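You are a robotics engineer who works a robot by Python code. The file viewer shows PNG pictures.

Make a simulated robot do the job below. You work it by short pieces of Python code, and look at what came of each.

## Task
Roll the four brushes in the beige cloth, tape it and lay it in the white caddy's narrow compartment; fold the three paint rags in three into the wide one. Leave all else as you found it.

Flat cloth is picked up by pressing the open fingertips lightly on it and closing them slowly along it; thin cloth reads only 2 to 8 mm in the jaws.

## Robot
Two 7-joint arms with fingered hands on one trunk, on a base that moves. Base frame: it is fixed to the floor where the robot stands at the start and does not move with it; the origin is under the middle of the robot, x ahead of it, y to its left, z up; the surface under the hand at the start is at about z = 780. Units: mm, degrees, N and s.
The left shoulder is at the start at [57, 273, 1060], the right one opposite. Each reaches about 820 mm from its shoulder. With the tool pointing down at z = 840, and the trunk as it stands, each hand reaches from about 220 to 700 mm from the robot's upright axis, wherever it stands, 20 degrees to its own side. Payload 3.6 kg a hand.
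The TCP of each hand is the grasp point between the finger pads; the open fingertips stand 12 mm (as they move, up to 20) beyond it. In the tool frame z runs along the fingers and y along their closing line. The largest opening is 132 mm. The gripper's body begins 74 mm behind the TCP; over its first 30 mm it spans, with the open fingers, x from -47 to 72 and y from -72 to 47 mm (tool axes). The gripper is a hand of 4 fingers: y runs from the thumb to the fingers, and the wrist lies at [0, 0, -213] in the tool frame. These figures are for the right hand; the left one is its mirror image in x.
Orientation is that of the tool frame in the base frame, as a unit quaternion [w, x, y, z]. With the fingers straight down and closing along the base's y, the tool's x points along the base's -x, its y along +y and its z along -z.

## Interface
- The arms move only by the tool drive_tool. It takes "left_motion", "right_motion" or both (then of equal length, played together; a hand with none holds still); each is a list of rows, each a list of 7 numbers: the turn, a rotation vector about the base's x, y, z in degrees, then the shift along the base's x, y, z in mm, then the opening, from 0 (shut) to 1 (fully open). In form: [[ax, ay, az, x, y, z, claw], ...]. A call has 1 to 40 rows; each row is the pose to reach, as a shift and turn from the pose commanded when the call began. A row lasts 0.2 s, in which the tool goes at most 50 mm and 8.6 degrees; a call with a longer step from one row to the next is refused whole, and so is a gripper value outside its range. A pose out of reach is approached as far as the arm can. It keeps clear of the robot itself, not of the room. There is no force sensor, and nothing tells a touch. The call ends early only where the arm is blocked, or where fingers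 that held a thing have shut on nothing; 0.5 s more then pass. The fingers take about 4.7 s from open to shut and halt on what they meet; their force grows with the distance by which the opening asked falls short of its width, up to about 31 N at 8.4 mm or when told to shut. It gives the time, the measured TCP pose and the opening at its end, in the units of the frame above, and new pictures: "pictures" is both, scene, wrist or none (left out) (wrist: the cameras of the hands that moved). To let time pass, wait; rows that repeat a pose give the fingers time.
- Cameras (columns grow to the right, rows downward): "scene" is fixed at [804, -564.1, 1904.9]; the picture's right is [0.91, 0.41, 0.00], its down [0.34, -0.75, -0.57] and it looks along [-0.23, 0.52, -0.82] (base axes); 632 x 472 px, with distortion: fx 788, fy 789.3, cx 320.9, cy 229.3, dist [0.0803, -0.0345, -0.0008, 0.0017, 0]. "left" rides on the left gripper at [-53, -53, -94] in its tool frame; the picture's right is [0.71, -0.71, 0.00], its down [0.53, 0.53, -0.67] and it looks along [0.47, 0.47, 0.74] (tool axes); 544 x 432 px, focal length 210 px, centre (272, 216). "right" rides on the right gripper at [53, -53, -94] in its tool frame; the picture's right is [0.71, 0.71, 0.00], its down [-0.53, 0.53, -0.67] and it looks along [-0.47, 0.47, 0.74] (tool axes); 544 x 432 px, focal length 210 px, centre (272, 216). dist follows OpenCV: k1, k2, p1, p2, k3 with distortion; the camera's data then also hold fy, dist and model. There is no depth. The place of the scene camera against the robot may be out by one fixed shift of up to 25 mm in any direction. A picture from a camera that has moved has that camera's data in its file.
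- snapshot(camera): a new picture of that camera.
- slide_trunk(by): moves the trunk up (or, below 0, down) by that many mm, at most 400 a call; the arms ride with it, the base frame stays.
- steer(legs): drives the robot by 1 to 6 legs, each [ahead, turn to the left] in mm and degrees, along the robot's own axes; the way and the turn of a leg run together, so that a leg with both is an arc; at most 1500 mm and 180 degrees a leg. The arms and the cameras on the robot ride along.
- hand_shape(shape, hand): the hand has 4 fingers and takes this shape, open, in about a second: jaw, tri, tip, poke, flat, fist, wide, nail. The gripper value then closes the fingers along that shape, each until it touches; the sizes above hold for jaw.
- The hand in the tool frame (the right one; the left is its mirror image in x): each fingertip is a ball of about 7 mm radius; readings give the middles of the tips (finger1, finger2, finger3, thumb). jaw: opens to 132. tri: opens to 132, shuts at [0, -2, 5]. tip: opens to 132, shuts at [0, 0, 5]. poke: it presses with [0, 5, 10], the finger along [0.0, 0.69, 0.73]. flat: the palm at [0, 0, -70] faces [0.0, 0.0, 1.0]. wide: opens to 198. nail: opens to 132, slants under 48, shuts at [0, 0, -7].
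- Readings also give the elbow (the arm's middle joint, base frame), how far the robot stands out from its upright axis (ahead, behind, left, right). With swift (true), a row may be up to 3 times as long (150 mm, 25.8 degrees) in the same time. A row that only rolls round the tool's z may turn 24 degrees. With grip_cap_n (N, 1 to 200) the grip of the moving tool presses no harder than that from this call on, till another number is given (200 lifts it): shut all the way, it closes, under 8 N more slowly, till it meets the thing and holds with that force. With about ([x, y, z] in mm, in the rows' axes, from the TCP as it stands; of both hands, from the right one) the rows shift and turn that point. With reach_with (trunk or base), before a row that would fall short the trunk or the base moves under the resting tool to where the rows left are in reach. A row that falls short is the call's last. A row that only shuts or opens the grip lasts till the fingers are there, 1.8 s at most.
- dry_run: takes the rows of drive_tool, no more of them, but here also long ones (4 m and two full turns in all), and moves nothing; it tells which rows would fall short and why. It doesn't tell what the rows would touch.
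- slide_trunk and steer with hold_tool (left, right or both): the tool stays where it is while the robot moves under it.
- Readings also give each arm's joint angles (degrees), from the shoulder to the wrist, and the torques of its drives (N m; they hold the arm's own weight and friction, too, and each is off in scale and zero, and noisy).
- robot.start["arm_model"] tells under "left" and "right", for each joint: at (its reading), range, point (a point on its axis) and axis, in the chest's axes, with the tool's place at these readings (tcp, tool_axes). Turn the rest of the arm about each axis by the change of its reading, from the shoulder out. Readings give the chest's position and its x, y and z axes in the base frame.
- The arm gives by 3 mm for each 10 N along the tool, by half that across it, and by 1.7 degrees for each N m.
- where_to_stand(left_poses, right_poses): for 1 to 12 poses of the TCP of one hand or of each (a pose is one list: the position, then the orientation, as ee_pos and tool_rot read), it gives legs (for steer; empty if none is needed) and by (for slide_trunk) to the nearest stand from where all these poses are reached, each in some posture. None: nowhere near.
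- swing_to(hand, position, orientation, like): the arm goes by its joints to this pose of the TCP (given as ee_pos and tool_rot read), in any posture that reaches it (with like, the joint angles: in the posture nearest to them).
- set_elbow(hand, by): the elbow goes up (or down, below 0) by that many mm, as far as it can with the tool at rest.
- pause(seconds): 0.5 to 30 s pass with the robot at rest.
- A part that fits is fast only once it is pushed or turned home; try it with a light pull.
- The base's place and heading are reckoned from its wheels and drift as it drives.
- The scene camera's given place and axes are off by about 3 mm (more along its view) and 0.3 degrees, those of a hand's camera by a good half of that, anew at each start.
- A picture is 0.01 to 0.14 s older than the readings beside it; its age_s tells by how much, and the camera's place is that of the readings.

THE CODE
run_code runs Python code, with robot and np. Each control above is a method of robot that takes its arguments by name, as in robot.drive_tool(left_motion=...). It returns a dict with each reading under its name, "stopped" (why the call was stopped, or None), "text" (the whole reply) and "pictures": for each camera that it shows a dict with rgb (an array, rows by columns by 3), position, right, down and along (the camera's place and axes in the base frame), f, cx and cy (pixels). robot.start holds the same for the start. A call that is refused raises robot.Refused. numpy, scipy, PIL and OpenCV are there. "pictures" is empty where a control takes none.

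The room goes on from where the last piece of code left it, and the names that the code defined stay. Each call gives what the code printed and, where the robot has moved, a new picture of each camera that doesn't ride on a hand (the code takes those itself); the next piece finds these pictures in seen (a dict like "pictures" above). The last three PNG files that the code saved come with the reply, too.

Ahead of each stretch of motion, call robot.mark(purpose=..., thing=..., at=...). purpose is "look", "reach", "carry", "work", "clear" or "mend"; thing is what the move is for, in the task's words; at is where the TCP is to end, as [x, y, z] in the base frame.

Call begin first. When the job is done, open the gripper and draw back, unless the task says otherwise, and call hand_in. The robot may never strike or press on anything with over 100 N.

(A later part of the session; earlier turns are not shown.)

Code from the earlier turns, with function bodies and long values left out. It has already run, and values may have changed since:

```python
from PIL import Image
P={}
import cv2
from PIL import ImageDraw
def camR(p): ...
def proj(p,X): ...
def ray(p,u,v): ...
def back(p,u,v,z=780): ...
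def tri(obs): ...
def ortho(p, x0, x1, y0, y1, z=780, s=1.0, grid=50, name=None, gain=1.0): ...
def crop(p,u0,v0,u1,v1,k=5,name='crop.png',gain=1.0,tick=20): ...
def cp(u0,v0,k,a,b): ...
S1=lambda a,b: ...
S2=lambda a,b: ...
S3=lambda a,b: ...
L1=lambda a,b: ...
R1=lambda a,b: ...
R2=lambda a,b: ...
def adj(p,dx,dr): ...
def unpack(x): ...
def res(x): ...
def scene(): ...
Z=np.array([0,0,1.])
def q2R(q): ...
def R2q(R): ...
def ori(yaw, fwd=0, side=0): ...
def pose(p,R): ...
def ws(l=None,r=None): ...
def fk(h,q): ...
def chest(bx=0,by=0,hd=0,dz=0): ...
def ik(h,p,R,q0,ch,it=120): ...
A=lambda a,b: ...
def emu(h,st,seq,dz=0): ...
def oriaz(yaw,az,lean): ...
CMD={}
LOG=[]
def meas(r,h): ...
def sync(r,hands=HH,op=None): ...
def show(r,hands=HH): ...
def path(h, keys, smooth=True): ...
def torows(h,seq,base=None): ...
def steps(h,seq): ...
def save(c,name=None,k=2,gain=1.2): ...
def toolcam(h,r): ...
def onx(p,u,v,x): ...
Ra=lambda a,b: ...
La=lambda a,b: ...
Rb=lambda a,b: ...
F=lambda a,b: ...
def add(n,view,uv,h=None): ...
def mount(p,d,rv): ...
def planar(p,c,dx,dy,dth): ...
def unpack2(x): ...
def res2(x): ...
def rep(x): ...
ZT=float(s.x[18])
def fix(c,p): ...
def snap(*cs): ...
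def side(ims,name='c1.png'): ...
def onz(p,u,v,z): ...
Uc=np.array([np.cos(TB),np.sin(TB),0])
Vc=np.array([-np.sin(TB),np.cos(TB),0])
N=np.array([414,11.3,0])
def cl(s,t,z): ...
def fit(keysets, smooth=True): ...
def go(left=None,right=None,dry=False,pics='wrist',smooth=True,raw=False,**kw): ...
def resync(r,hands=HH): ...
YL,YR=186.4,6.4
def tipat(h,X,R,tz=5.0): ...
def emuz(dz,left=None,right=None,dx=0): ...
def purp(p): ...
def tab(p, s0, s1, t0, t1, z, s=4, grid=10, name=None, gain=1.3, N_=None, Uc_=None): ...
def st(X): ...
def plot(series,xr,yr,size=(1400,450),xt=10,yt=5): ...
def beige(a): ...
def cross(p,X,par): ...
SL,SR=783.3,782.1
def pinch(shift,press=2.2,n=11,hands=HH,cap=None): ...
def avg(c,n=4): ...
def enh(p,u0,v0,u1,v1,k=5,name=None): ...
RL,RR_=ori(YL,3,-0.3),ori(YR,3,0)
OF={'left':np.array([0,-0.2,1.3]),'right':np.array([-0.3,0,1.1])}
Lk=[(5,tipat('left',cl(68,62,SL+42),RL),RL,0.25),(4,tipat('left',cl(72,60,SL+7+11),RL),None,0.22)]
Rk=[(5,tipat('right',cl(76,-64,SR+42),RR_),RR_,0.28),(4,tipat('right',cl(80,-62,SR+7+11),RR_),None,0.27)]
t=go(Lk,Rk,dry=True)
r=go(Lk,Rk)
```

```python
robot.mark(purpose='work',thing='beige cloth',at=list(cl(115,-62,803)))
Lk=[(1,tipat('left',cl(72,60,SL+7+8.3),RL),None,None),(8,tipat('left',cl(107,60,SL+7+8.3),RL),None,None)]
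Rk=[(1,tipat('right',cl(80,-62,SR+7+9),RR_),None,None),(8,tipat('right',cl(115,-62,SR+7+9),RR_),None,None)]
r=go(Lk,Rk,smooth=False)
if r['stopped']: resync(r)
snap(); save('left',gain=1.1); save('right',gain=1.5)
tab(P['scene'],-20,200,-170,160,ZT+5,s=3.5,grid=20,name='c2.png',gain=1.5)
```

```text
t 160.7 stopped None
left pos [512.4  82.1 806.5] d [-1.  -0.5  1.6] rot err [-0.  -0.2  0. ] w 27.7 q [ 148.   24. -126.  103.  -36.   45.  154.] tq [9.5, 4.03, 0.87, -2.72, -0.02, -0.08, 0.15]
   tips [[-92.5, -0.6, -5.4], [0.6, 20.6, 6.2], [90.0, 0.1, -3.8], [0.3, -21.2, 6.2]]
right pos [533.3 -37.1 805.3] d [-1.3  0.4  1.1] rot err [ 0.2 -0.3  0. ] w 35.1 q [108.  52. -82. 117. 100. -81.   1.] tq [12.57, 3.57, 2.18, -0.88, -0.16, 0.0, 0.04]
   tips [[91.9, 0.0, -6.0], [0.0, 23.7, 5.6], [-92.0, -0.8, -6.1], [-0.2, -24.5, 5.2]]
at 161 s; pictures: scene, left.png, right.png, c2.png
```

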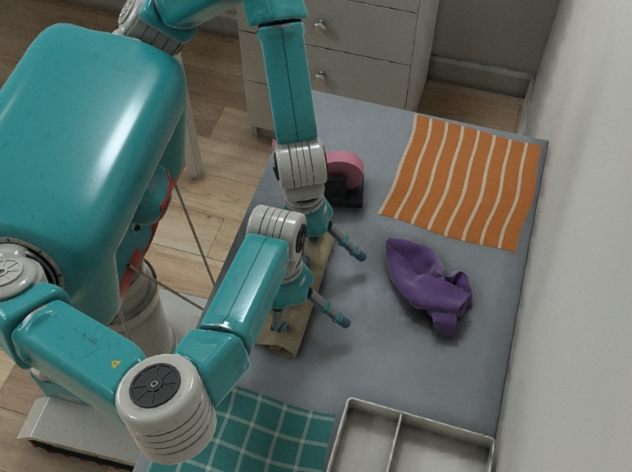

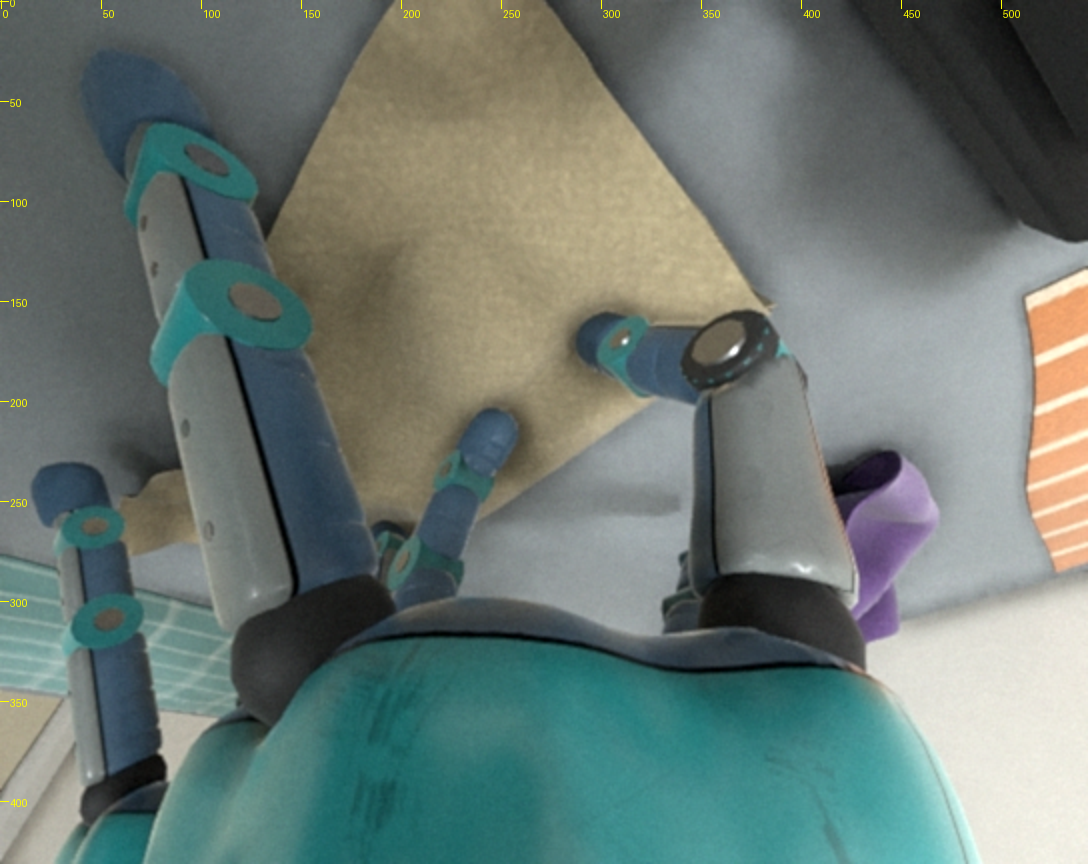

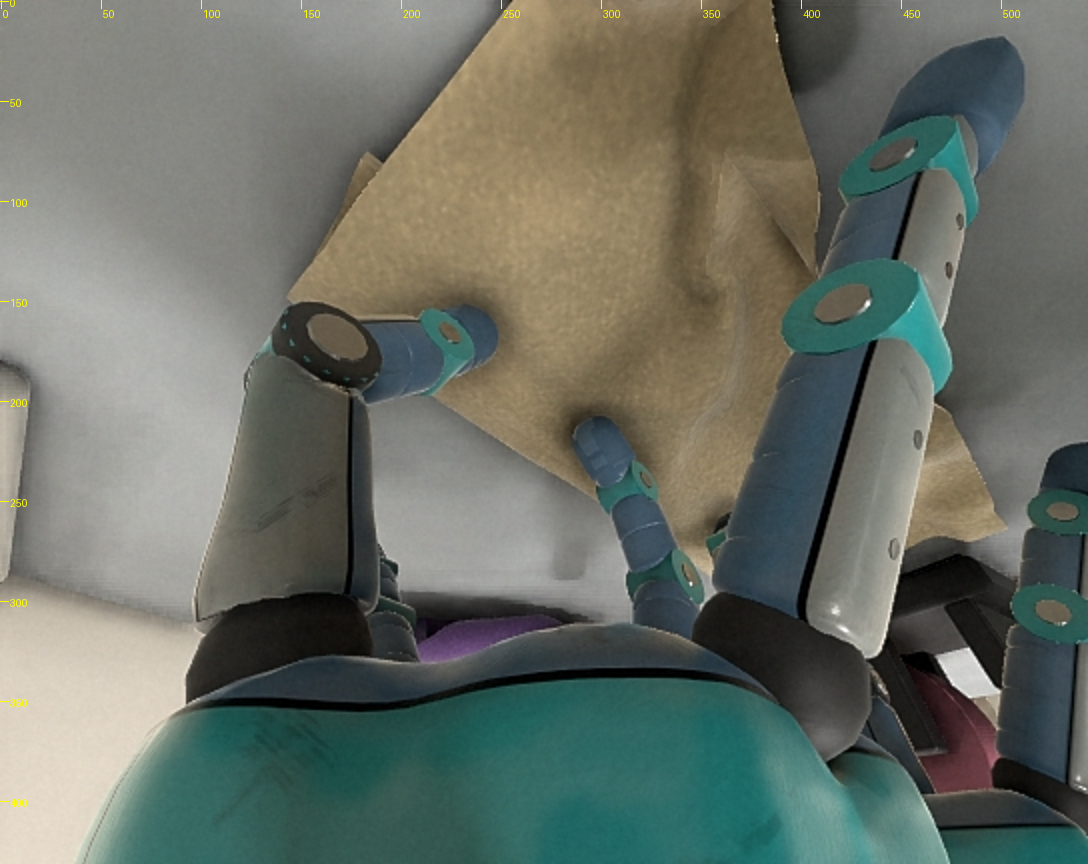

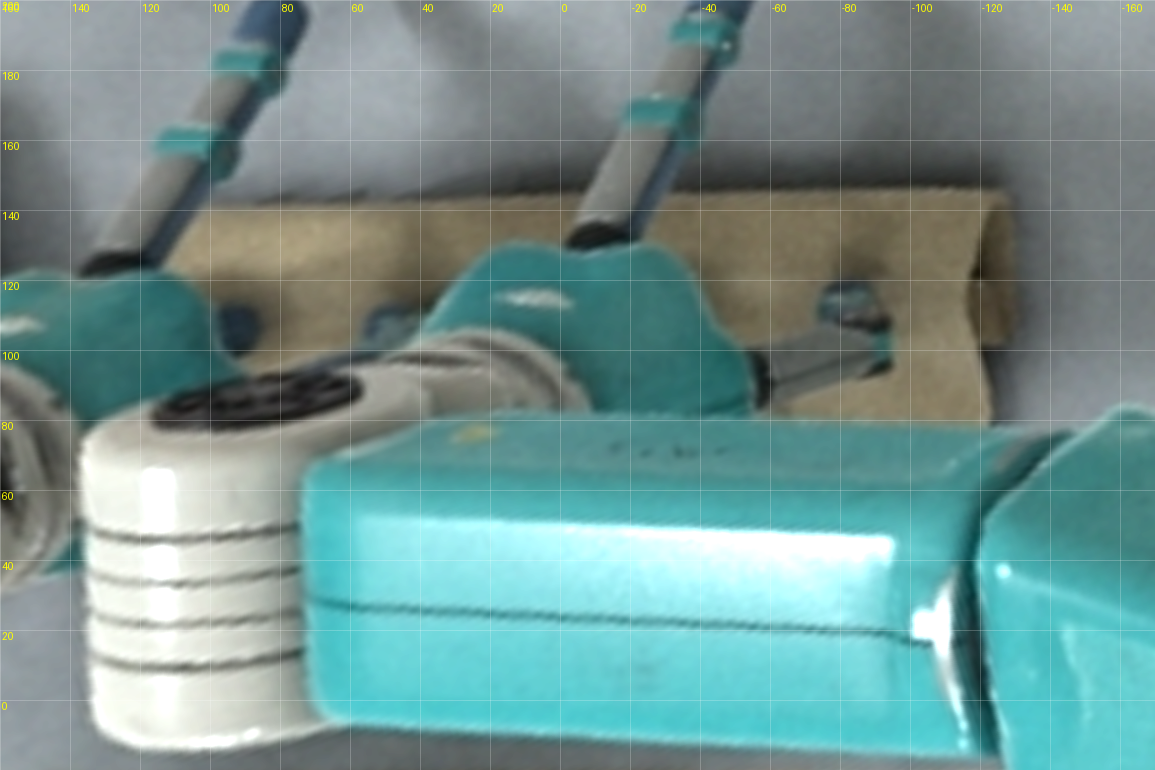

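```python
def front(p,ts=(-110,-100),z=ZT+7,s0=200):
    ss=np.arange(s0+40,60,-0.1); return [round(float(cross(p,N+ss[:,None]*Uc+t*Vc+Z*z,ss)),1) for t in ts]
print('front before',front(P['scene'],(90,40,0,-30,-70,-110),s0=150))
Lk=[(1,CMD['left'][0]+Z*2.6,None,None),(6,CMD['left'][0]+Z*3.0+Uc*24,None,None)]
Rk=[(1,CMD['right'][0]+Z*1.9,None,None),(6,CMD['right'][0]+Z*2.3+Uc*24,None,None)]
r=go(Lk,Rk,smooth=False)
if r['stopped']: resync(r)
snap(); print('front',front(P['scene'],(90,40,0,-30,-70,-110),s0=160))
tab(P['scene'],20,220,-170,160,ZT+7,s=3.5,grid=20,name='c2.png',gain=1.5)
side([tab(P['left'],40,200,-30,150,SL+7,s=3.8,gain=1.1),tab(P['right'],40,200,-160,20,SR+7,s=3.8,gain=1.6)],'c3.png')
```

```text
front before [142.8, 143.3, 147.8, nan, 146.7, 148.9]
t 163.0 stopped None
left pos [536.9  85.9 807.3] d [-0.3  0.6 -0.6] rot err [-0.   0.  -0.1] w 29.2 q [ 146.   24. -126.   98.  -36.   48.  151.] tq [11.93, 4.92, 1.66, -3.16, 0.05, -0.12, 0.15]
   tips [[-92.5, -0.6, -5.4], [-0.2, 22.3, 5.2], [90.0, 0.1, -3.8], [0.7, -21.3, 5.2]]
right pos [559.  -34.  805.8] d [ 0.5  0.9 -0.7] rot err [ 0.  -0.2  0. ] w 36.3 q [107.  51. -82. 112. 100. -82.  -4.] tq [14.63, 3.89, 3.16, -0.96, -0.13, 0.0, 0.01]
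   tips [[91.9, 0.0, -6.0], [-0.1, 25.0, 5.6], [-92.0, -0.8, -6.1], [0.0, -24.9, 5.4]]
front [167.8, 167.2, nan, 200.0, 171.1, 171.4]
at 163 s; pictures: scene, c2.png, c3.png
```

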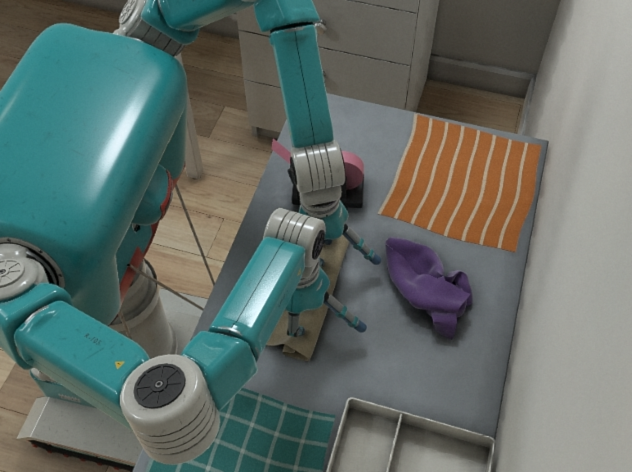

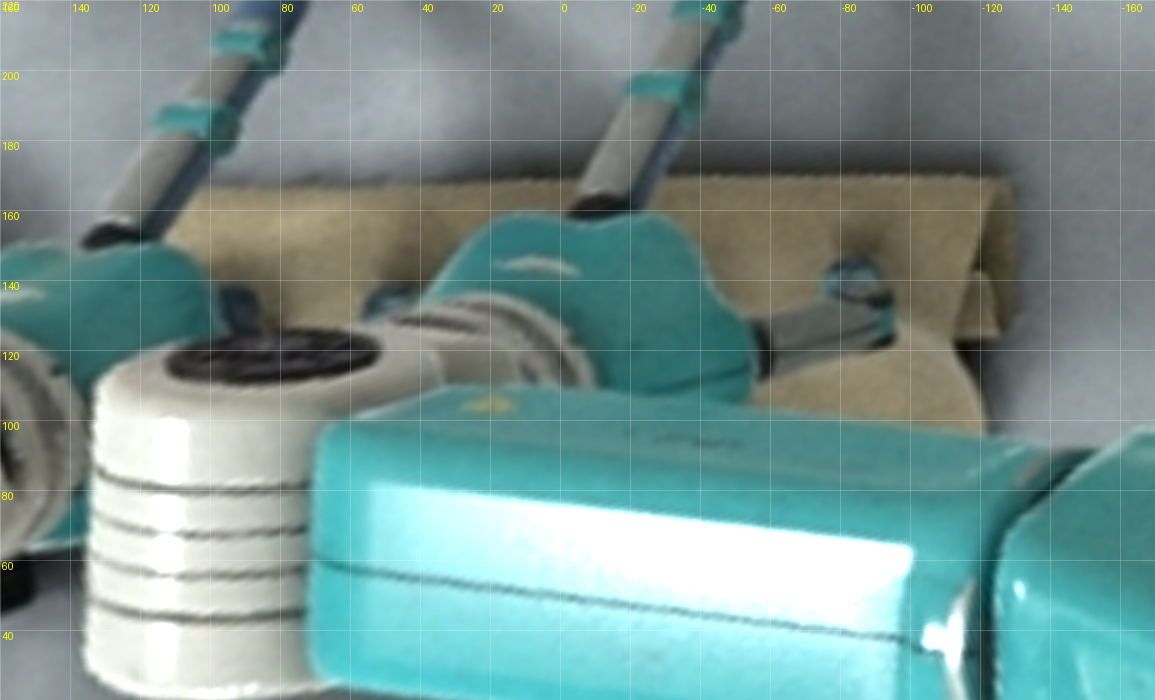

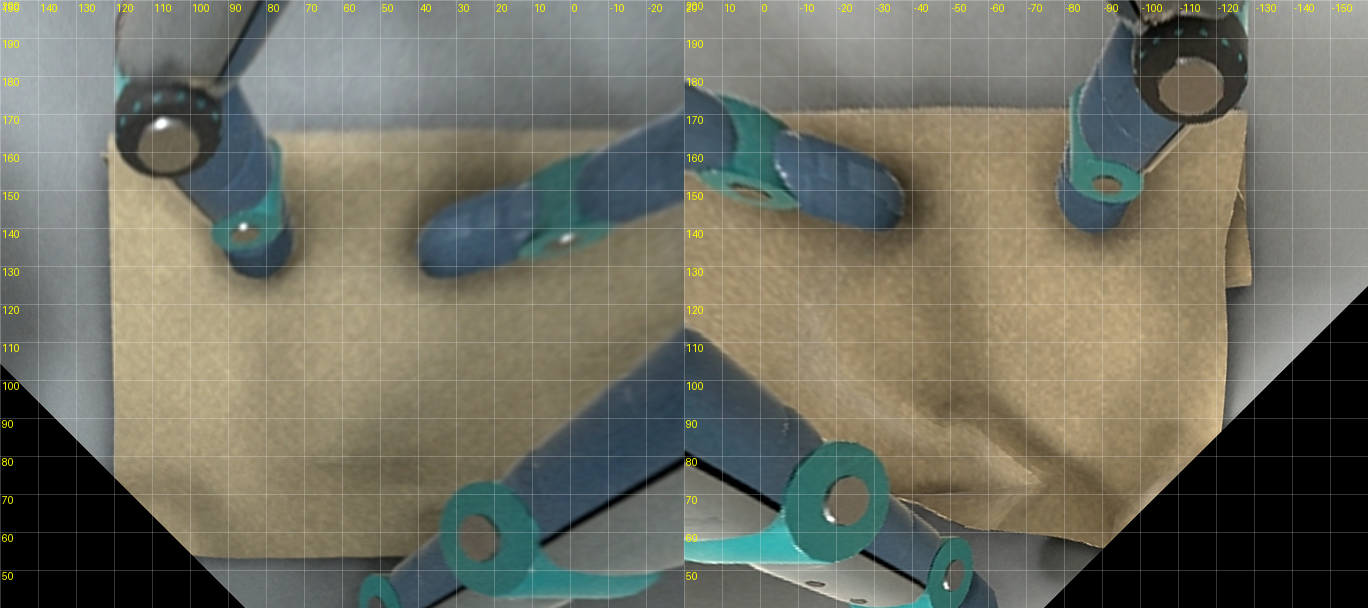

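```python
snap()
import inspect
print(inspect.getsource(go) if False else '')
print(CMD)
from PIL import Image
Image.fromarray(P['scene']['rgb']).resize((1264,944),Image.LANCZOS).save('scene.png')
Image.fromarray(P['left']['rgb']).resize((1088,864),Image.LANCZOS).save('left.png')
Image.fromarray(P['right']['rgb']).resize((1088,864),Image.LANCZOS).save('right.png')
```

```text
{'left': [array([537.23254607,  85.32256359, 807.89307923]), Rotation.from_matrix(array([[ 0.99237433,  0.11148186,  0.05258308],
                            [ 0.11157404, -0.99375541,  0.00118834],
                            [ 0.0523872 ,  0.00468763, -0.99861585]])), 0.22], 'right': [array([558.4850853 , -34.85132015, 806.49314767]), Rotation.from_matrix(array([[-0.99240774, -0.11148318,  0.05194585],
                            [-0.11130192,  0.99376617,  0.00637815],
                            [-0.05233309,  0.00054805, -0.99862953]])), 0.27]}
at 163 s; pictures: scene.png, left.png, right.png
```

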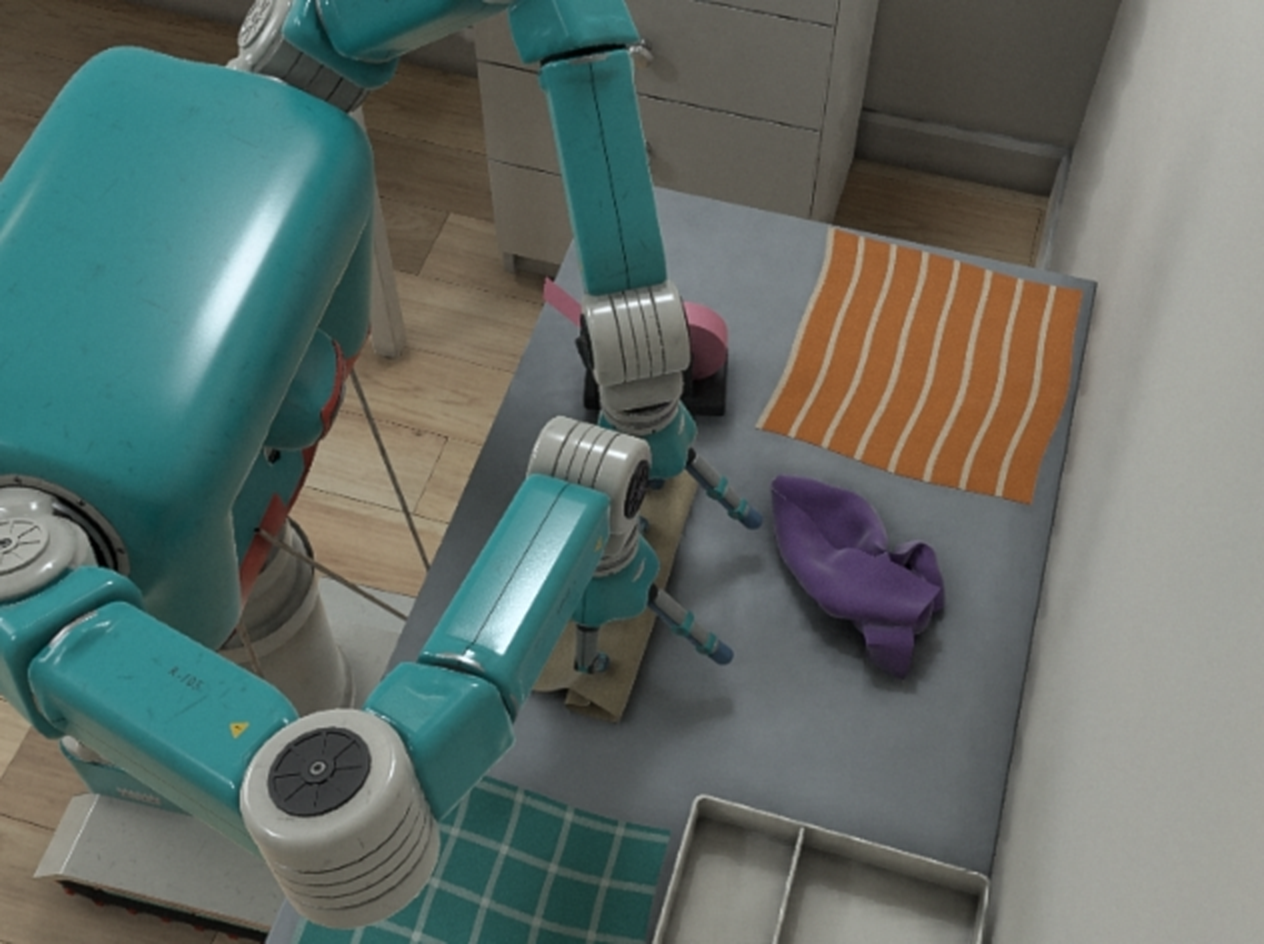

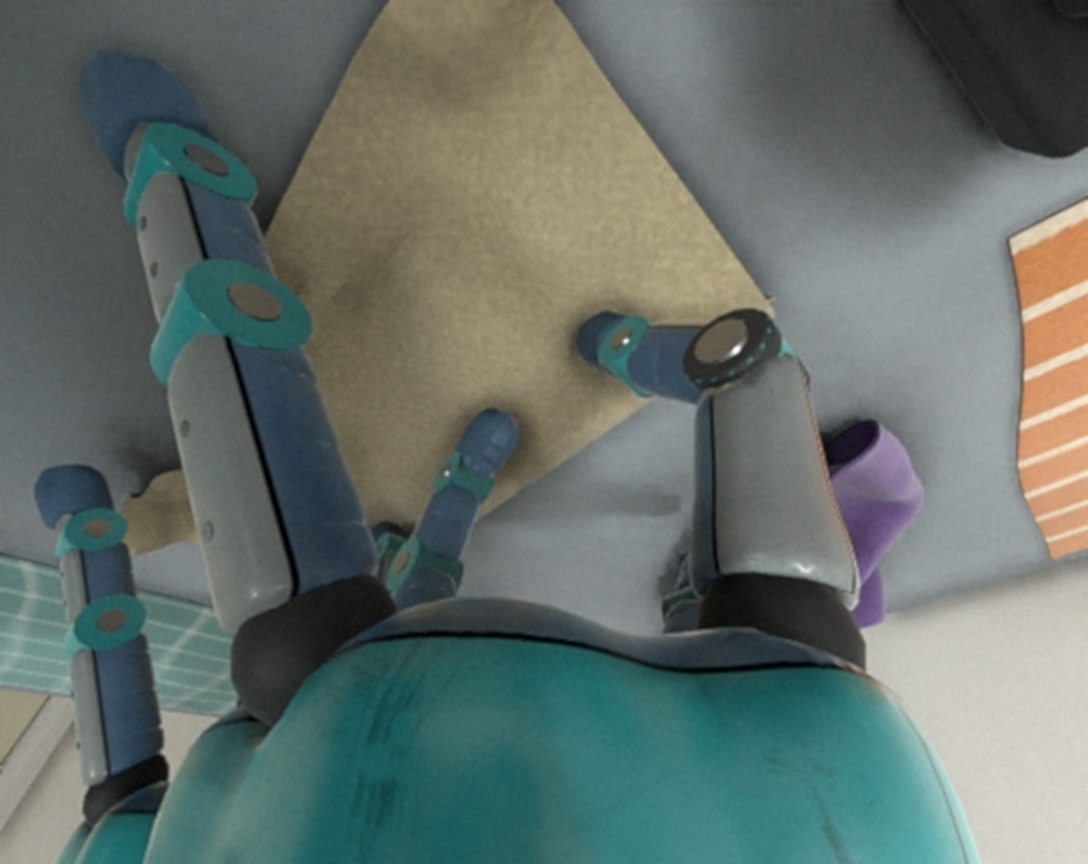

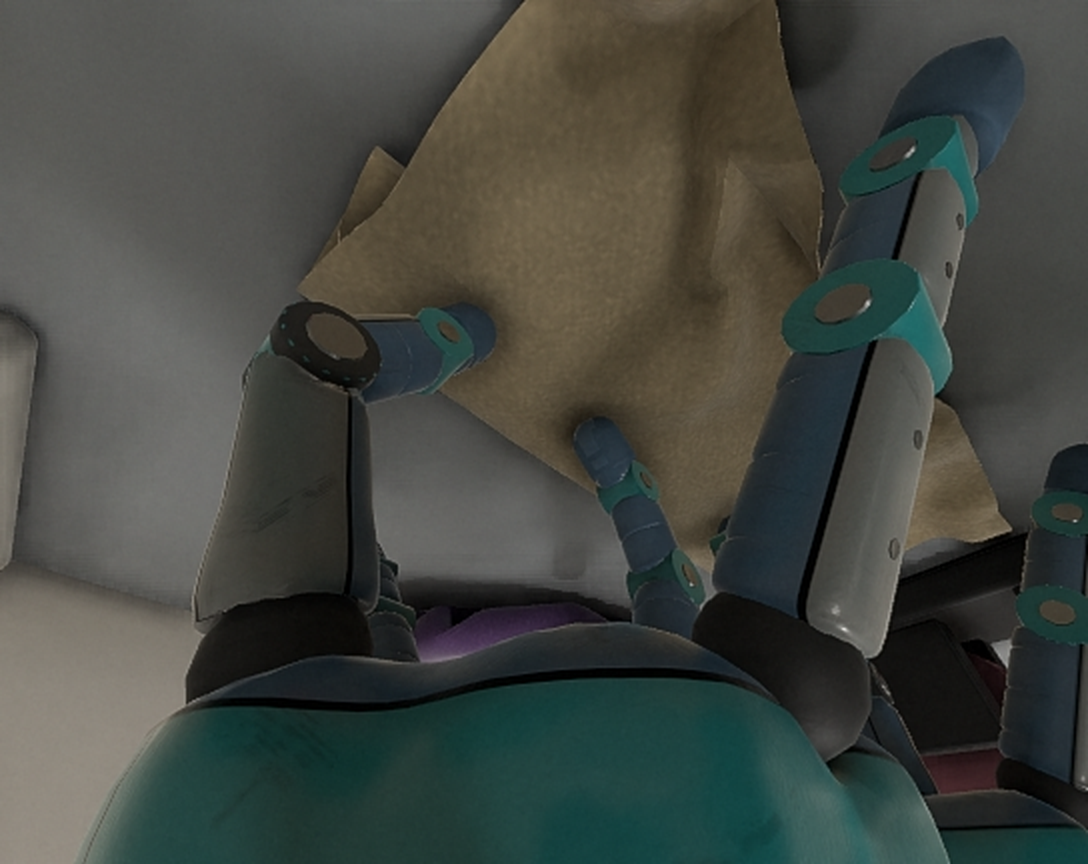

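```python
YJ={'left':142.4,'right':52.4}
def RJ(h,lean): return ori(YJ[h],-lean,0)
def rows_of(h,poses):
    p0,R0,o0=CMD[h]
    return [[*map(float,np.degrees((R*R0.inv()).as_rotvec())),*map(float,np.asarray(p)-p0),float(o)] for p,R,o in poses]
def dr(L=None,R=None):
    kw={}
    if L: kw['left_motion']=rows_of('left',L)
    if R: kw['right_motion']=rows_of('right',R)
    try:
        r=robot.dry_run(**kw); return r['text']
    except robot.Refused as e: return 'REFUSED '+str(e)
def at(h,s,t,z,lean,back=0,o=0.5):
    R=RJ(h,lean); return (cl(s,t,z)-R.apply([0,0,back]),R,o)
for sc in (125,150,175):
  for lo,hi in ((-70,50),(-60,60)):
    zc=840; tR=-88; tL=12
    Ls=[at('left',131,75,880,0),at('left',sc,tL+30,zc+30,lo/2,50),at('left',sc,tL,zc,lo,45),at('left',sc,tL,zc,lo),at('left',sc,tL,zc,lo),at('left',sc,tL,zc,(lo+hi)/2),at('left',sc,tL,zc,hi),at('left',sc,tL,zc,hi),at('left',sc,tL+20,zc,hi,50),at('left',sc,tL+40,zc+30,20,80)]
    Rs=[at('right',147,-53,840,0),at('right',147,-53,797,0),at('right',sc,tR,zc,hi/2),at('right',sc,tR,zc,hi),at('right',sc,tR-10,zc,hi,45),at('right',sc,tR-35,zc,(lo+hi)/2,45),at('right',sc,tR,zc,lo,45),at('right',sc,tR,zc,lo),at('right',sc,tR,zc,lo),at('right',sc,tR,zc,0)]
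    print(sc,lo,hi,dr(Ls,Rs)[:900]);print()
```

```text
125 -70 50 left hand would fall short: row 3, 4, 7, 8, 9, 10 (row 3: joint 6, 7 at its end (1 is at the shoulder); short by 15.0 mm and 8.0 degrees; another posture of the arm reaches the last pose; with reach_with the robot looks for a place from which the rows are in reach)
right hand would fall short: row 7, 8, 9, 10 (row 7: joint 1, 4 at its end (1 is at the shoulder); short by 32.0 mm and 34.0 degrees; another posture of the arm reaches the last pose; with reach_with the robot looks for a place from which the rows are in reach)
left fingertips at the last pose, as now bent (base frame): [[493.0, 137.0, 972.0], [545.0, 63.0, 944.0], [628.0, 25.0, 926.0], [570.0, 97.0, 934.0]]
right fingertips at the last pose, as now bent (base frame): [[492.0, -135.0, 845.0], [528.0, -47.0, 834.0], [604.0, 11.0, 845.0], [568.0, -77.0, 834.0]]

125 -60 60 left hand would fall short: row 7, 8, 9, 10 (row 7: joint 6 at its end (1 is at the shoulder); short by 0.0 mm and 16.0 degrees; another posture of the arm reaches the last pose; with reach_with the robot looks for a place from which the rows are in reach)
right hand would fall short: row 5, 7, 8, 9, 10 (row 5: joint 5, 6 at its end (1 is at the shoulder); short by 34.0 mm and 0.0 degrees; another posture of the arm reaches the last pose; with reach_with the robot looks for a place from which the rows are in reach)
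left fingertips at the last pose, as now bent (base frame): [[493.0, 137.0, 972.0], [545.0, 63.0, 944.0], [628.0, 25.0, 926.0], [570.0, 97.0, 934.0]]
right fingertips at the last pose, as now bent (base frame): [[492.0, -135.0, 845.0], [528.0, -47.0, 834.0], [604.0, 11.0, 845.0], [568.0, -77.0, 834.0]]

150 -70 50 left hand would fall short: row 3, 7, 8, 9, 10 (row 3: joint 6, 7 at its end (1 is at the shoulder); short by 3.0 mm and 1.0 degrees; another posture of the arm reaches the last pose; with reach_with the robot looks for a place from which the rows are in reach)
right hand would fall short: row 5, 7, 8, 9, 10 (row 5: joint 5, 6 at its end (1 is at the shoulder); short by 11.0 mm and 0.0 degrees; another posture of the arm reaches the last pose; with reach_with the robot looks for a place from which the rows are in reach)
left fingertips at the last pose, as now bent (base frame): [[517.0, 140.0, 972.0], [570.0, 66.0, 944.0], [653.0, 28.0, 926.0], [595.0, 99.0, 934.0]]
right fingertips at the last pose, as now bent (base frame): [[516.0, -132.0, 845.0], [553.0, -44.0, 834.0], [629.0, 14.0, 845.0], [592.0, -74.0, 834.0]]

150 -60 60 left hand would fall short: row 7, 8, 9, 10 (row 7: joint 6 at its end (1 is at the shoulder); short by 0.0 mm and 23.0 degrees; another posture of the arm reaches the last pose; with reach_with the robot looks for a place from which the rows are in reach)
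right hand would fall short: row 4, 5, 6, 7, 8, 9 (row 4: joint 5, 6 at its end (1 is at the shoulder); short by 1.0 mm and 3.0 degrees; another posture of the arm reaches the last pose; with reach_with the robot looks for a place from which the rows are in reach)
left fingertips at the last pose, as now bent (base frame): [[517.0, 140.0, 972.0], [570.0, 66.0, 944.0], [653.0, 28.0, 926.0], [595.0, 99.0, 934.0]]
right fingertips at the last pose, as now bent (base frame): [[516.0, -132.0, 845.0], [553.0, -44.0, 834.0], [629.0, 14.0, 845.0], [592.0, -74.0, 834.0]]

175 -70 50 left hand would fall short: row 7, 8, 9, 10 (row 7: the arm would meet the robot's body; short by 0.0 mm and 22.0 degrees; the last pose is in reach with the trunk moved by 50.0 mm; with reach_with the robot looks for a place from which the rows are in reach)
right hand would fall short: row 5, 7 (row 5: joint 5, 6 at its end (1 is at the shoulder); short by 37.0 mm and 0.0 degrees; another posture of the arm reaches the last pose; with reach_with the robot looks for a place from which the rows are in reach)
left fingertips at the last pose, as now bent (base frame): [[542.0, 143.0, 972.0], [595.0, 68.0, 944.0], [678.0, 31.0, 926.0], [619.0, 102.0, 934.0]]
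right fingertips at the last pose, as now bent (base frame): [[541.0, -129.0, 845.0], [578.0, -41.0, 834.0], [654.0, 16.0, 845.0], [617.0, -72.0, 834.0]]

175 -60 60 left hand would fall short: row 7, 8, 9, 10 (row 7: the arm would meet the robot's body; short by 0.0 mm and 32.0 degrees; the last pose is in reach with the trunk moved by 50.0 mm; with reach_with the robot looks for a place from which the rows are in reach)
right hand would fall short: row 4, 5, 6, 7 (row 4: joint 5, 6 at its end (1 is at the shoulder); short by 1.0 mm and 8.0 degrees; another posture of the arm reaches the last pose; with reach_with the robot looks for a place from which the rows are in reach)
left fingertips at the last pose, as now bent (base frame): [[542.0, 143.0, 972.0], [595.0, 68.0, 944.0], [678.0, 31.0, 926.0], [619.0, 102.0, 934.0]]
right fingertips at the last pose, as now bent (base frame): [[541.0, -129.0, 845.0], [578.0, -41.0, 834.0], [654.0, 16.0, 845.0], [617.0, -72.0, 834.0]]
at 163 s; pictures: scene
```

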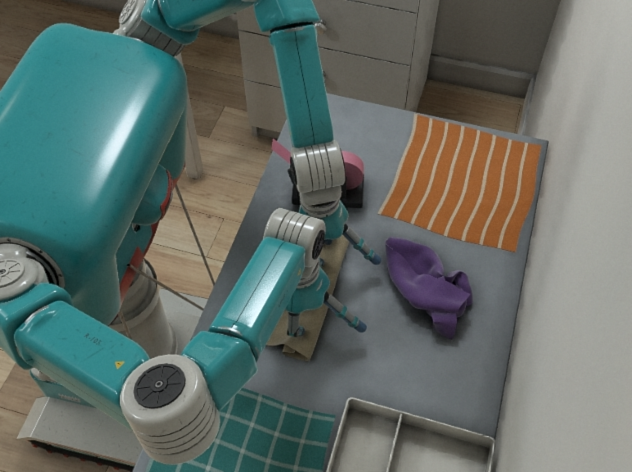

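```python
import re
def first_short(txt,h):
    m=re.search(h+r' hand would fall short: row (\d+)[^(]*\((.*?); short by',txt)
    return (int(m.group(1)),m.group(2)[7:45]) if m else None
def sweep(h,s,t,z,leans,dz=0,pre=None):
    ps=(pre or [])+[at(h,s,t,z-dz,l) for l in leans]
    txt=dr(ps,None) if h=='left' else dr(None,ps)
    f=first_short(txt,h)
    if txt.startswith('REF'): return txt
    return 'ok' if f is None else (leans[f[0]-1-len(pre or [])],f[1])
for dz in (0,80,160,240):
  for sc in (130,170):
    out=[]
    for h,t in (('left',12),('right',-88)):
        out.append((sweep(h,sc,t,840,list(range(0,91,5)),dz),sweep(h,sc,t,840,list(range(0,-101,-5)),dz)))
    print(dz,sc,out)
```

```text
0 130 [((50, " the arm would meet the robot's body"), (-80, ' joint 6, 7 at its end (1 is at the sh')), ((65, ' joint 5, 6 at its end (1 is at the sh'), (-55, ' joint 4, 6 at its end (1 is at the sh'))]
0 170 [((35, "the arm would meet the robot's body"), (-95, ' joint 5, 6, 7 at its end (1 is at the')), ((60, ' joint 5, 6 at its end (1 is at the sh'), (-95, " the arm would meet the robot's body"))]
80 130 [((45, " the arm would meet the robot's body"), (-80, ' joint 6, 7 at its end (1 is at the sh')), ((70, ' joint 5, 6 at its end (1 is at the sh'), (-85, " the arm would meet the robot's body"))]
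80 170 [((35, "the arm would meet the robot's body"), (-85, ' joint 5, 7 at its end (1 is at the sh')), ((60, ' joint 5, 6 at its end (1 is at the sh'), 'ok')]
160 130 [((0, "the arm would meet the robot's body"), (0, "the arm would meet the robot's body")), ((70, ' joint 5, 6 at its end (1 is at the sh'), 'ok')]
160 170 [((30, "the arm would meet the robot's body"), (-5, "the arm would meet the robot's body")), ((60, ' joint 5, 6 at its end (1 is at the sh'), 'ok')]
240 130 [((0, "the arm would meet the robot's body"), (0, "the arm would meet the robot's body")), ((65, ' joint 6 at its end (1 is at the shoul'), 'ok')]
240 170 [((0, "the arm would meet the robot's body"), (0, "the arm would meet the robot's body")), ((55, ' joint 6 at its end (1 is at the shoul'), 'ok')]
at 163 s; pictures: scene
```

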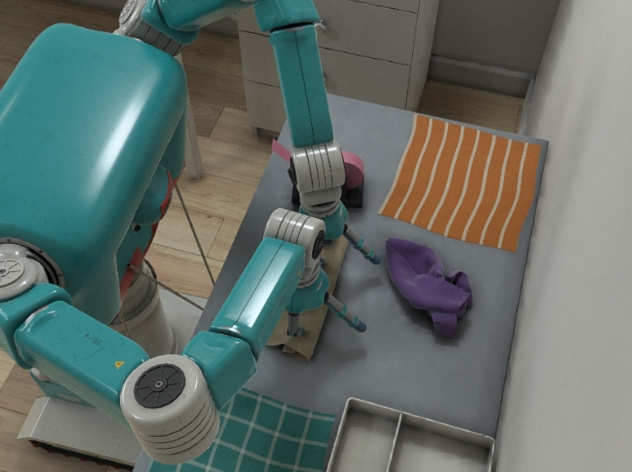

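```python
def sweep(h,s,t,z,leans,dz=0):
    o='right' if h=='left' else 'left'
    park=at(o,140,-260 if o=='right' else 230,930-dz,0)
    pre=[at(h,140,60 if h=='left' else -62,860-dz,0)]
    ps=pre+[at(h,s,t,z-dz,l) for l in leans]
    txt=dr(ps,[park]*len(ps)) if h=='left' else dr([park]*len(ps),ps)
    f=first_short(txt,h)
    if txt.startswith('REF'): return txt
    return 'ok' if f is None else (leans[f[0]-2],f[1][:22])
for dz in (0,80,160):
  for sc in (130,170,210):
    out=[]
    for h,t in (('left',12),('left',47),('right',-88),('right',-53)):
        out.append((sweep(h,sc,t,840,list(range(0,91,5)),dz),sweep(h,sc,t,840,list(range(0,-101,-5)),dz)))
    print(dz,sc,out)
```

```text
0 130 [((50, ' joint 6 at its end (1'), (-80, ' joint 6, 7 at its end')), ((55, ' joint 6 at its end (1'), (-80, ' joint 6, 7 at its end')), ((65, ' joint 5, 6 at its end'), (-55, ' joint 4, 6 at its end')), ((65, ' joint 5, 6 at its end'), (-90, ' the arm would meet th'))]
0 170 [((35, 'the arm would meet the'), (-95, ' joint 5, 6, 7 at its ')), ((40, ' the arm would meet th'), (-90, ' joint 5, 6, 7 at its ')), ((60, ' joint 5, 6 at its end'), (-95, ' the arm would meet th')), ((55, ' joint 5, 6 at its end'), (-95, ' the arm would meet th'))]
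0 210 [((20, 'the arm would meet the'), (-95, ' joint 5, 7 at its end')), ((25, 'the arm would meet the'), (-90, ' joint 5, 7 at its end')), ((50, ' joint 5, 6 at its end'), 'ok'), ((50, ' joint 5, 6 at its end'), 'ok')]
80 130 [((45, ' the arm would meet th'), (-80, ' joint 6, 7 at its end')), ((55, ' the arm would meet th'), (-75, ' joint 5, 6, 7 at its ')), ((70, ' joint 5, 6 at its end'), (-85, ' the arm would meet th')), ((70, ' joint 5, 6 at its end'), (-85, ' the arm would meet th'))]
80 170 [((35, 'the arm would meet the'), (-85, ' joint 5, 7 at its end')), ((40, ' the arm would meet th'), (-80, ' joint 5, 7 at its end')), ((60, ' joint 5, 6 at its end'), 'ok'), ((60, ' joint 5, 6 at its end'), 'ok')]
80 210 [((25, 'the arm would meet the'), (-85, ' joint 5, 7 at its end')), ((30, 'the arm would meet the'), (-80, ' joint 5, 7 at its end')), ((50, ' joint 6 at its end (1'), 'ok'), ((50, ' joint 6 at its end (1'), 'ok')]
160 130 [((40, ' the arm would meet th'), (-70, ' joint 5, 7 at its end')), ((50, ' the arm would meet th'), (-70, ' joint 5, 7 at its end')), ((70, ' joint 5, 6 at its end'), 'ok'), ((70, ' joint 5, 6 at its end'), 'ok')]
160 170 [((35, 'the arm is stretched'), (-75, ' joint 5, 7 at its end')), ((40, ' the arm is stretched'), (-70, ' joint 5, 7 at its end')), ((60, ' joint 5, 6 at its end'), 'ok'), ((60, ' joint 5, 6 at its end'), 'ok')]
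160 210 [((20, 'the arm would meet the'), (-75, ' joint 5, 7 at its end')), ((30, 'the arm is stretched'), (-70, ' joint 5, 7 at its end')), ((50, ' joint 6 at its end (1'), 'ok'), ((45, ' joint 6 at its end (1'), 'ok')]
at 163 s; pictures: scene
```

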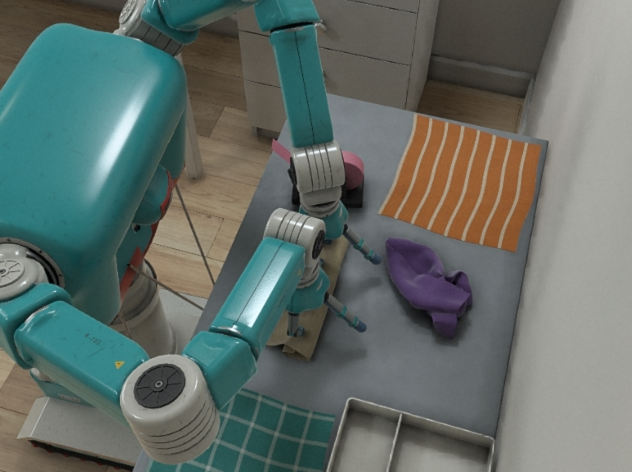

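```python
pl=at('left',122,66,905,-12,0,0.5); pr=at('right',147,-58,834,0,0,0.5)
Lk=[(2,CMD['left'][0]+Z*22,None,0.28),(8,pl[0],pl[1],0.5)]
Rk=[(2,CMD['right'][0]+Z*16,None,0.33),(8,pr[0],pr[1],0.5)]
print(go(Lk,Rk,dry=True))
```

```text
10 rows {'left': (np.float64(11.3), np.float64(5.6)), 'right': (np.float64(9.6), np.float64(5.8))}
every row is in reach
left fingertips at the last pose, as now bent (base frame): [[455.0, 147.0, 896.0], [516.0, 73.0, 895.0], [597.0, 35.0, 921.0], [541.0, 107.0, 902.0]]
right fingertips at the last pose, as now bent (base frame): [[510.0, -103.0, 839.0], [547.0, -14.0, 828.0], [623.0, 43.0, 839.0], [586.0, -45.0, 828.0]]
every row is in reach
left fingertips at the last pose, as now bent (base frame): [[455.0, 147.0, 896.0], [516.0, 73.0, 895.0], [597.0, 35.0, 921.0], [541.0, 107.0, 902.0]]
right fingertips at the last pose, as now bent (base frame): [[510.0, -103.0, 839.0], [547.0, -14.0, 828.0], [623.0, 43.0, 839.0], [586.0, -45.0, 828.0]]
at 163 s; pictures: scene
```

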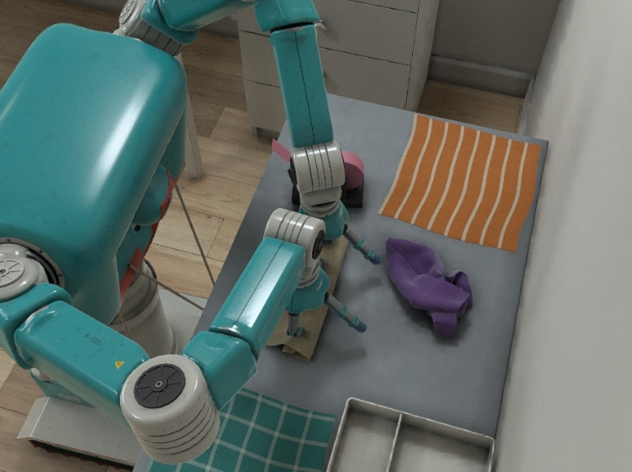

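```python
pl=at('left',124,61,905,-12,0,0.5)
Lk=[(2,CMD['left'][0]+Z*22,None,0.28),(8,pl[0],pl[1],0.6)]
Rk=[(2,CMD['right'][0]+Z*16,None,0.33),(8,pr[0],pr[1],0.6)]
robot.mark(purpose='reach',thing='beige cloth with the brushes',at=[float(x) for x in pr[0]])
r=go(Lk,Rk,pics='none')
for h in ('right','left'):
    r=robot.hand_shape(shape='jaw',hand=h); CMD[h][2]=1.0; LOG.append(r); print(r['stopped'])
show(r)
snap()
a=tab(P['right'],20,230,-170,150,790,s=3,grid=20,name='a.png',gain=1.5)
b=tab(P['left'],20,230,-170,150,790,s=3,grid=20,name='b.png',gain=1.0)
side([Image.fromarray(P['left']['rgb']),Image.fromarray(P['right']['rgb'])],'c.png')
```

```text
t 165.4 stopped None
left pos [530.7  85.4 904.3] d [ 0.3 -0.3 -0.7] rot err [ 0.   0.2 -0.1] w 78.4 q [ 152.   33. -115.  101.  -47.   58.  117.] tq [9.93, 4.3, 2.45, -4.07, 0.02, -0.01, 0.16]
   tips [[-89.9, 0.3, -3.6], [-0.2, 46.1, 5.6], [90.0, 0.1, -3.8], [0.0, -45.8, 6.1]]
right pos [566.9 -30.  832.8] d [ 0.4 -0.  -1.2] rot err [0.4 0.  0.2] w 78.8 q [106.  50. -76. 106. 104. -88. -54.] tq [15.92, 4.96, 3.75, -0.44, 0.01, 0.06, 0.11]
   tips [[91.9, 0.0, -6.0], [0.1, 44.5, 5.3], [-91.3, -0.3, -5.5], [-0.1, -45.6, 5.9]]
None
None
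t 167.2 stopped None
left pos [530.7  85.6 904. ] d [ 0.3 -0.1 -1. ] rot err [0.  0.2 0.1] w 131.4 q [ 152.   33. -115.  101.  -47.   58.  117.] tq [10.24, 4.69, 2.26, -3.92, -0.01, -0.03, 0.16]
   tips [[-74.7, 0.4, 5.0], [-0.2, 71.6, 6.1], [74.8, -0.6, 5.1], [0.3, -73.2, 6.0]]
right pos [566.8 -29.9 832.8] d [ 0.3  0.1 -1.2] rot err [ 0.3 -0.1  0.1] w 131.4 q [106.  50. -76. 106. 104. -88. -54.] tq [16.1, 4.43, 3.68, -0.76, 0.02, -0.03, 0.01]
   tips [[72.7, 0.1, 4.5], [0.0, 73.0, 5.2], [-67.6, 0.0, 6.9], [-0.4, -73.1, 5.6]]
at 167 s; pictures: scene, a.png, b.png, c.png
```

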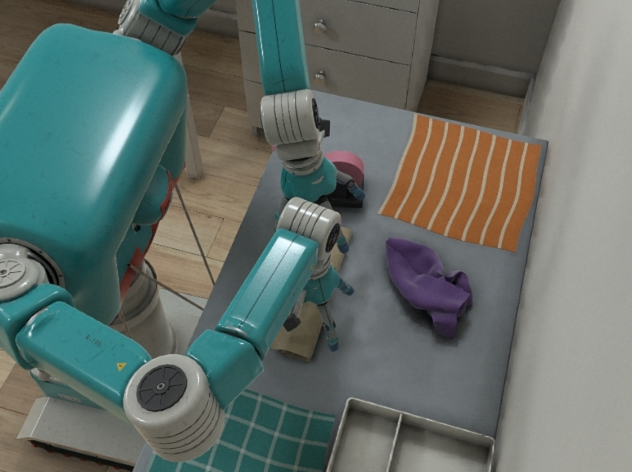

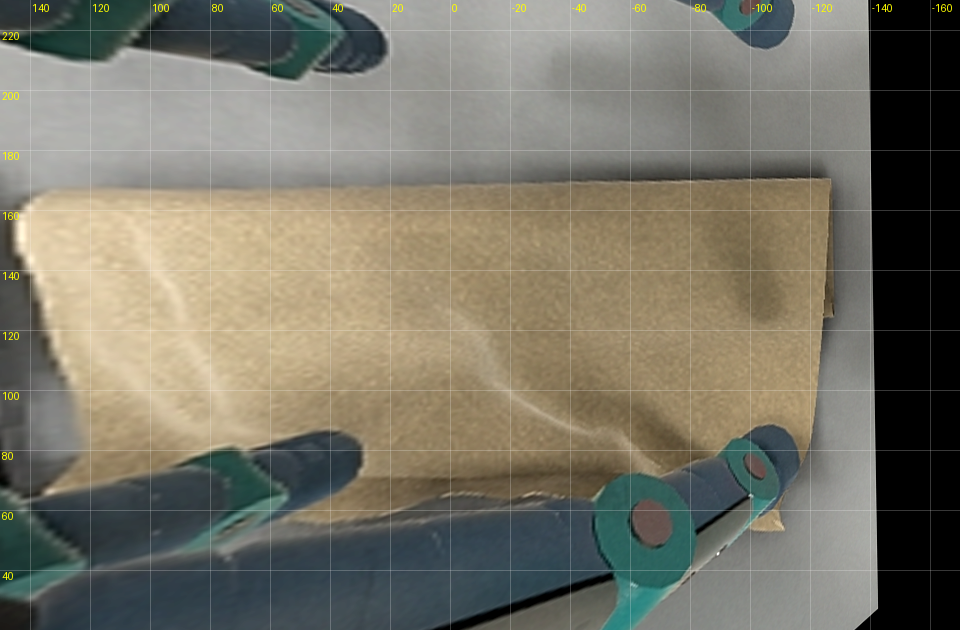

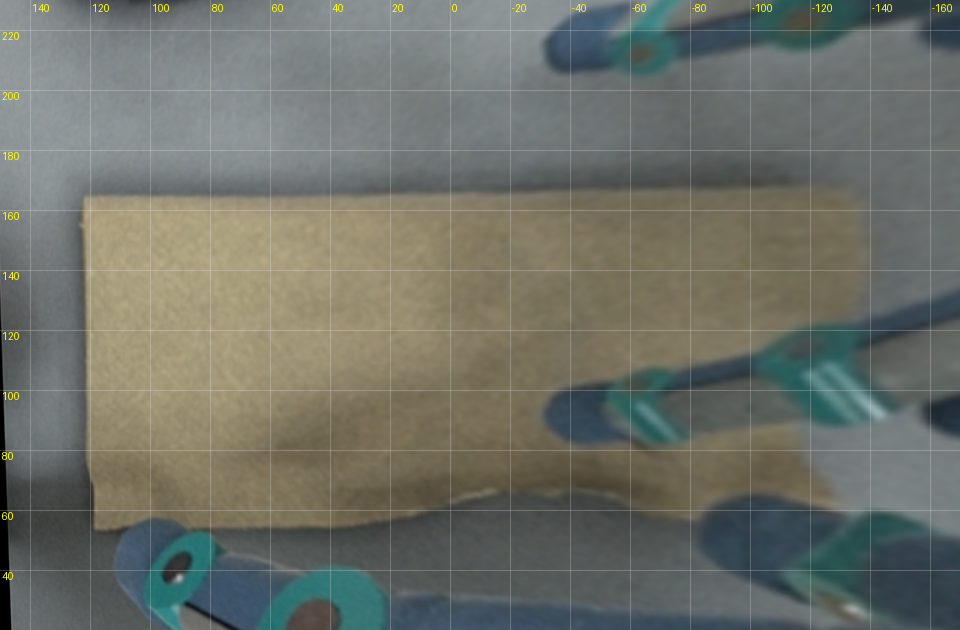

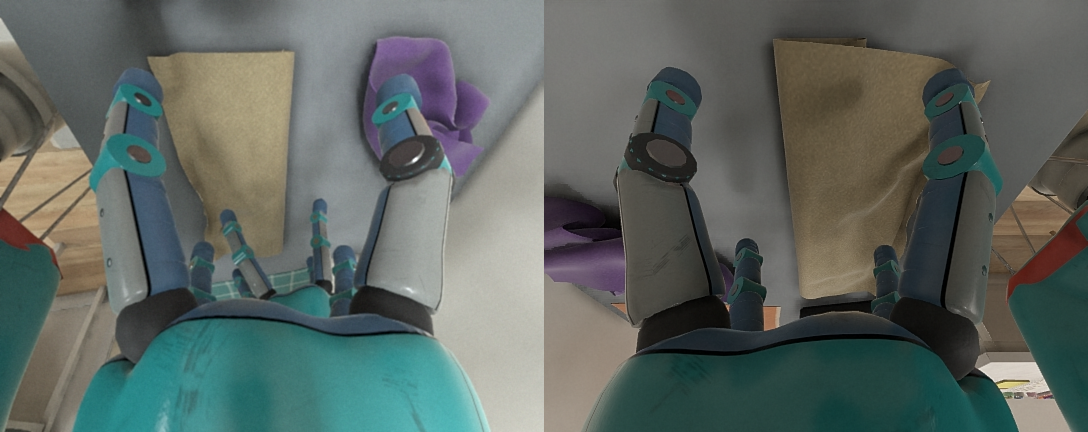

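```python
print(OF)
R0=RJ('right',0)
pg=tipat('right',cl(147,-48,SR+9),R0); print(pg, st(pg)); pg[2]=SR+12.3+2.0+1.2
robot.mark(purpose='reach',thing='beige cloth with the brushes',at=[float(x) for x in pg])
r=go(None,[(5,pg+Z*20,R0,0.74),(4,pg,R0,0.66)],pics='none')
snap('right','left')
side([Image.fromarray(P['left']['rgb']),Image.fromarray(enh(P['right']['rgb']) if False else P['right']['rgb'])],'c.png')
```

```text
{'left': array([ 0. , -0.2,  1.3]), 'right': array([-0.3,  0. ,  1.1])}
[565.13439286 -20.01492709 797.2       ] [146.7 -48.  797.2]
t 169.5 stopped None
right pos [564.8 -19.5 796.3] d [-0.3  0.5 -1.3] rot err [ 0.3 -0.1  0.1] w 85.8 q [103.  47. -78. 106. 100. -85. -52.] tq [15.84, 4.28, 4.11, -0.56, 0.0, 0.0, 0.06]
   tips [[47.1, 0.1, 4.5], [0.4, 47.5, 4.8], [-47.9, 0.2, 4.2], [0.2, -50.4, 4.9]]
at 170 s; pictures: scene, c.png
```

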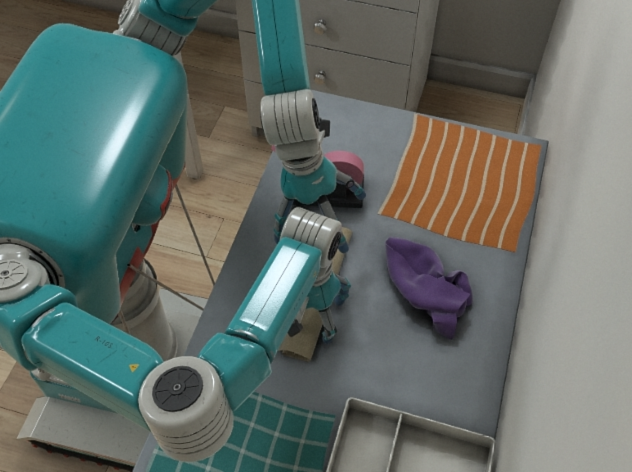

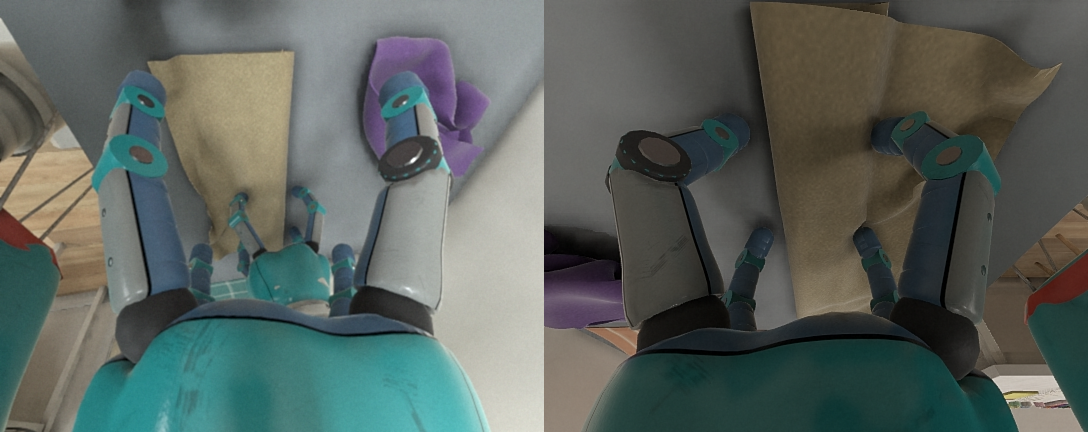

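```python
r=robot.drive_tool(right_motion=[[0,0,0,0,0,0,0.0]],grip_cap_n=15); LOG.append(r); CMD['right'][2]=0.0; show(r,('right',))
print(r['text'][:300])
snap('right','left')
side([Image.fromarray(P['left']['rgb']),Image.fromarray(P['right']['rgb'])],'c.png')
```

```text
t 172.4 stopped None
right pos [565.1 -19.2 799.7] d [-0.   0.8  2.1] rot err [ 0.5 -0.3 -0. ] w 54.6 q [103.  47. -78. 106. 100. -85. -52.] tq [12.45, 4.1, 2.18, -0.57, -0.11, -0.03, 0.0]
   tips [[33.8, -0.3, 5.7], [0.5, 35.0, 5.4], [-33.2, -0.3, 4.7], [-0.4, -30.9, 3.5]]
t: 172.4
left_ee_pos: [530.2, 85.7, 904.1]
left_tool_rot: [-0.045, 0.942, -0.32, 0.092]
left_width: 131.8
left_shape: jaw
left_fingertips: [[-72.1, 0.3, 3.9], [0.0, 72.8, 4.9], [73.4, 0.0, 5.0], [0.9, -73.0, 5.5]]
left_joint angles: [151.5, 33.4, -115.3, 100.8, -47.1, 58.3, 117.0]
left_joint torques
at 173 s; pictures: scene, c.png
```

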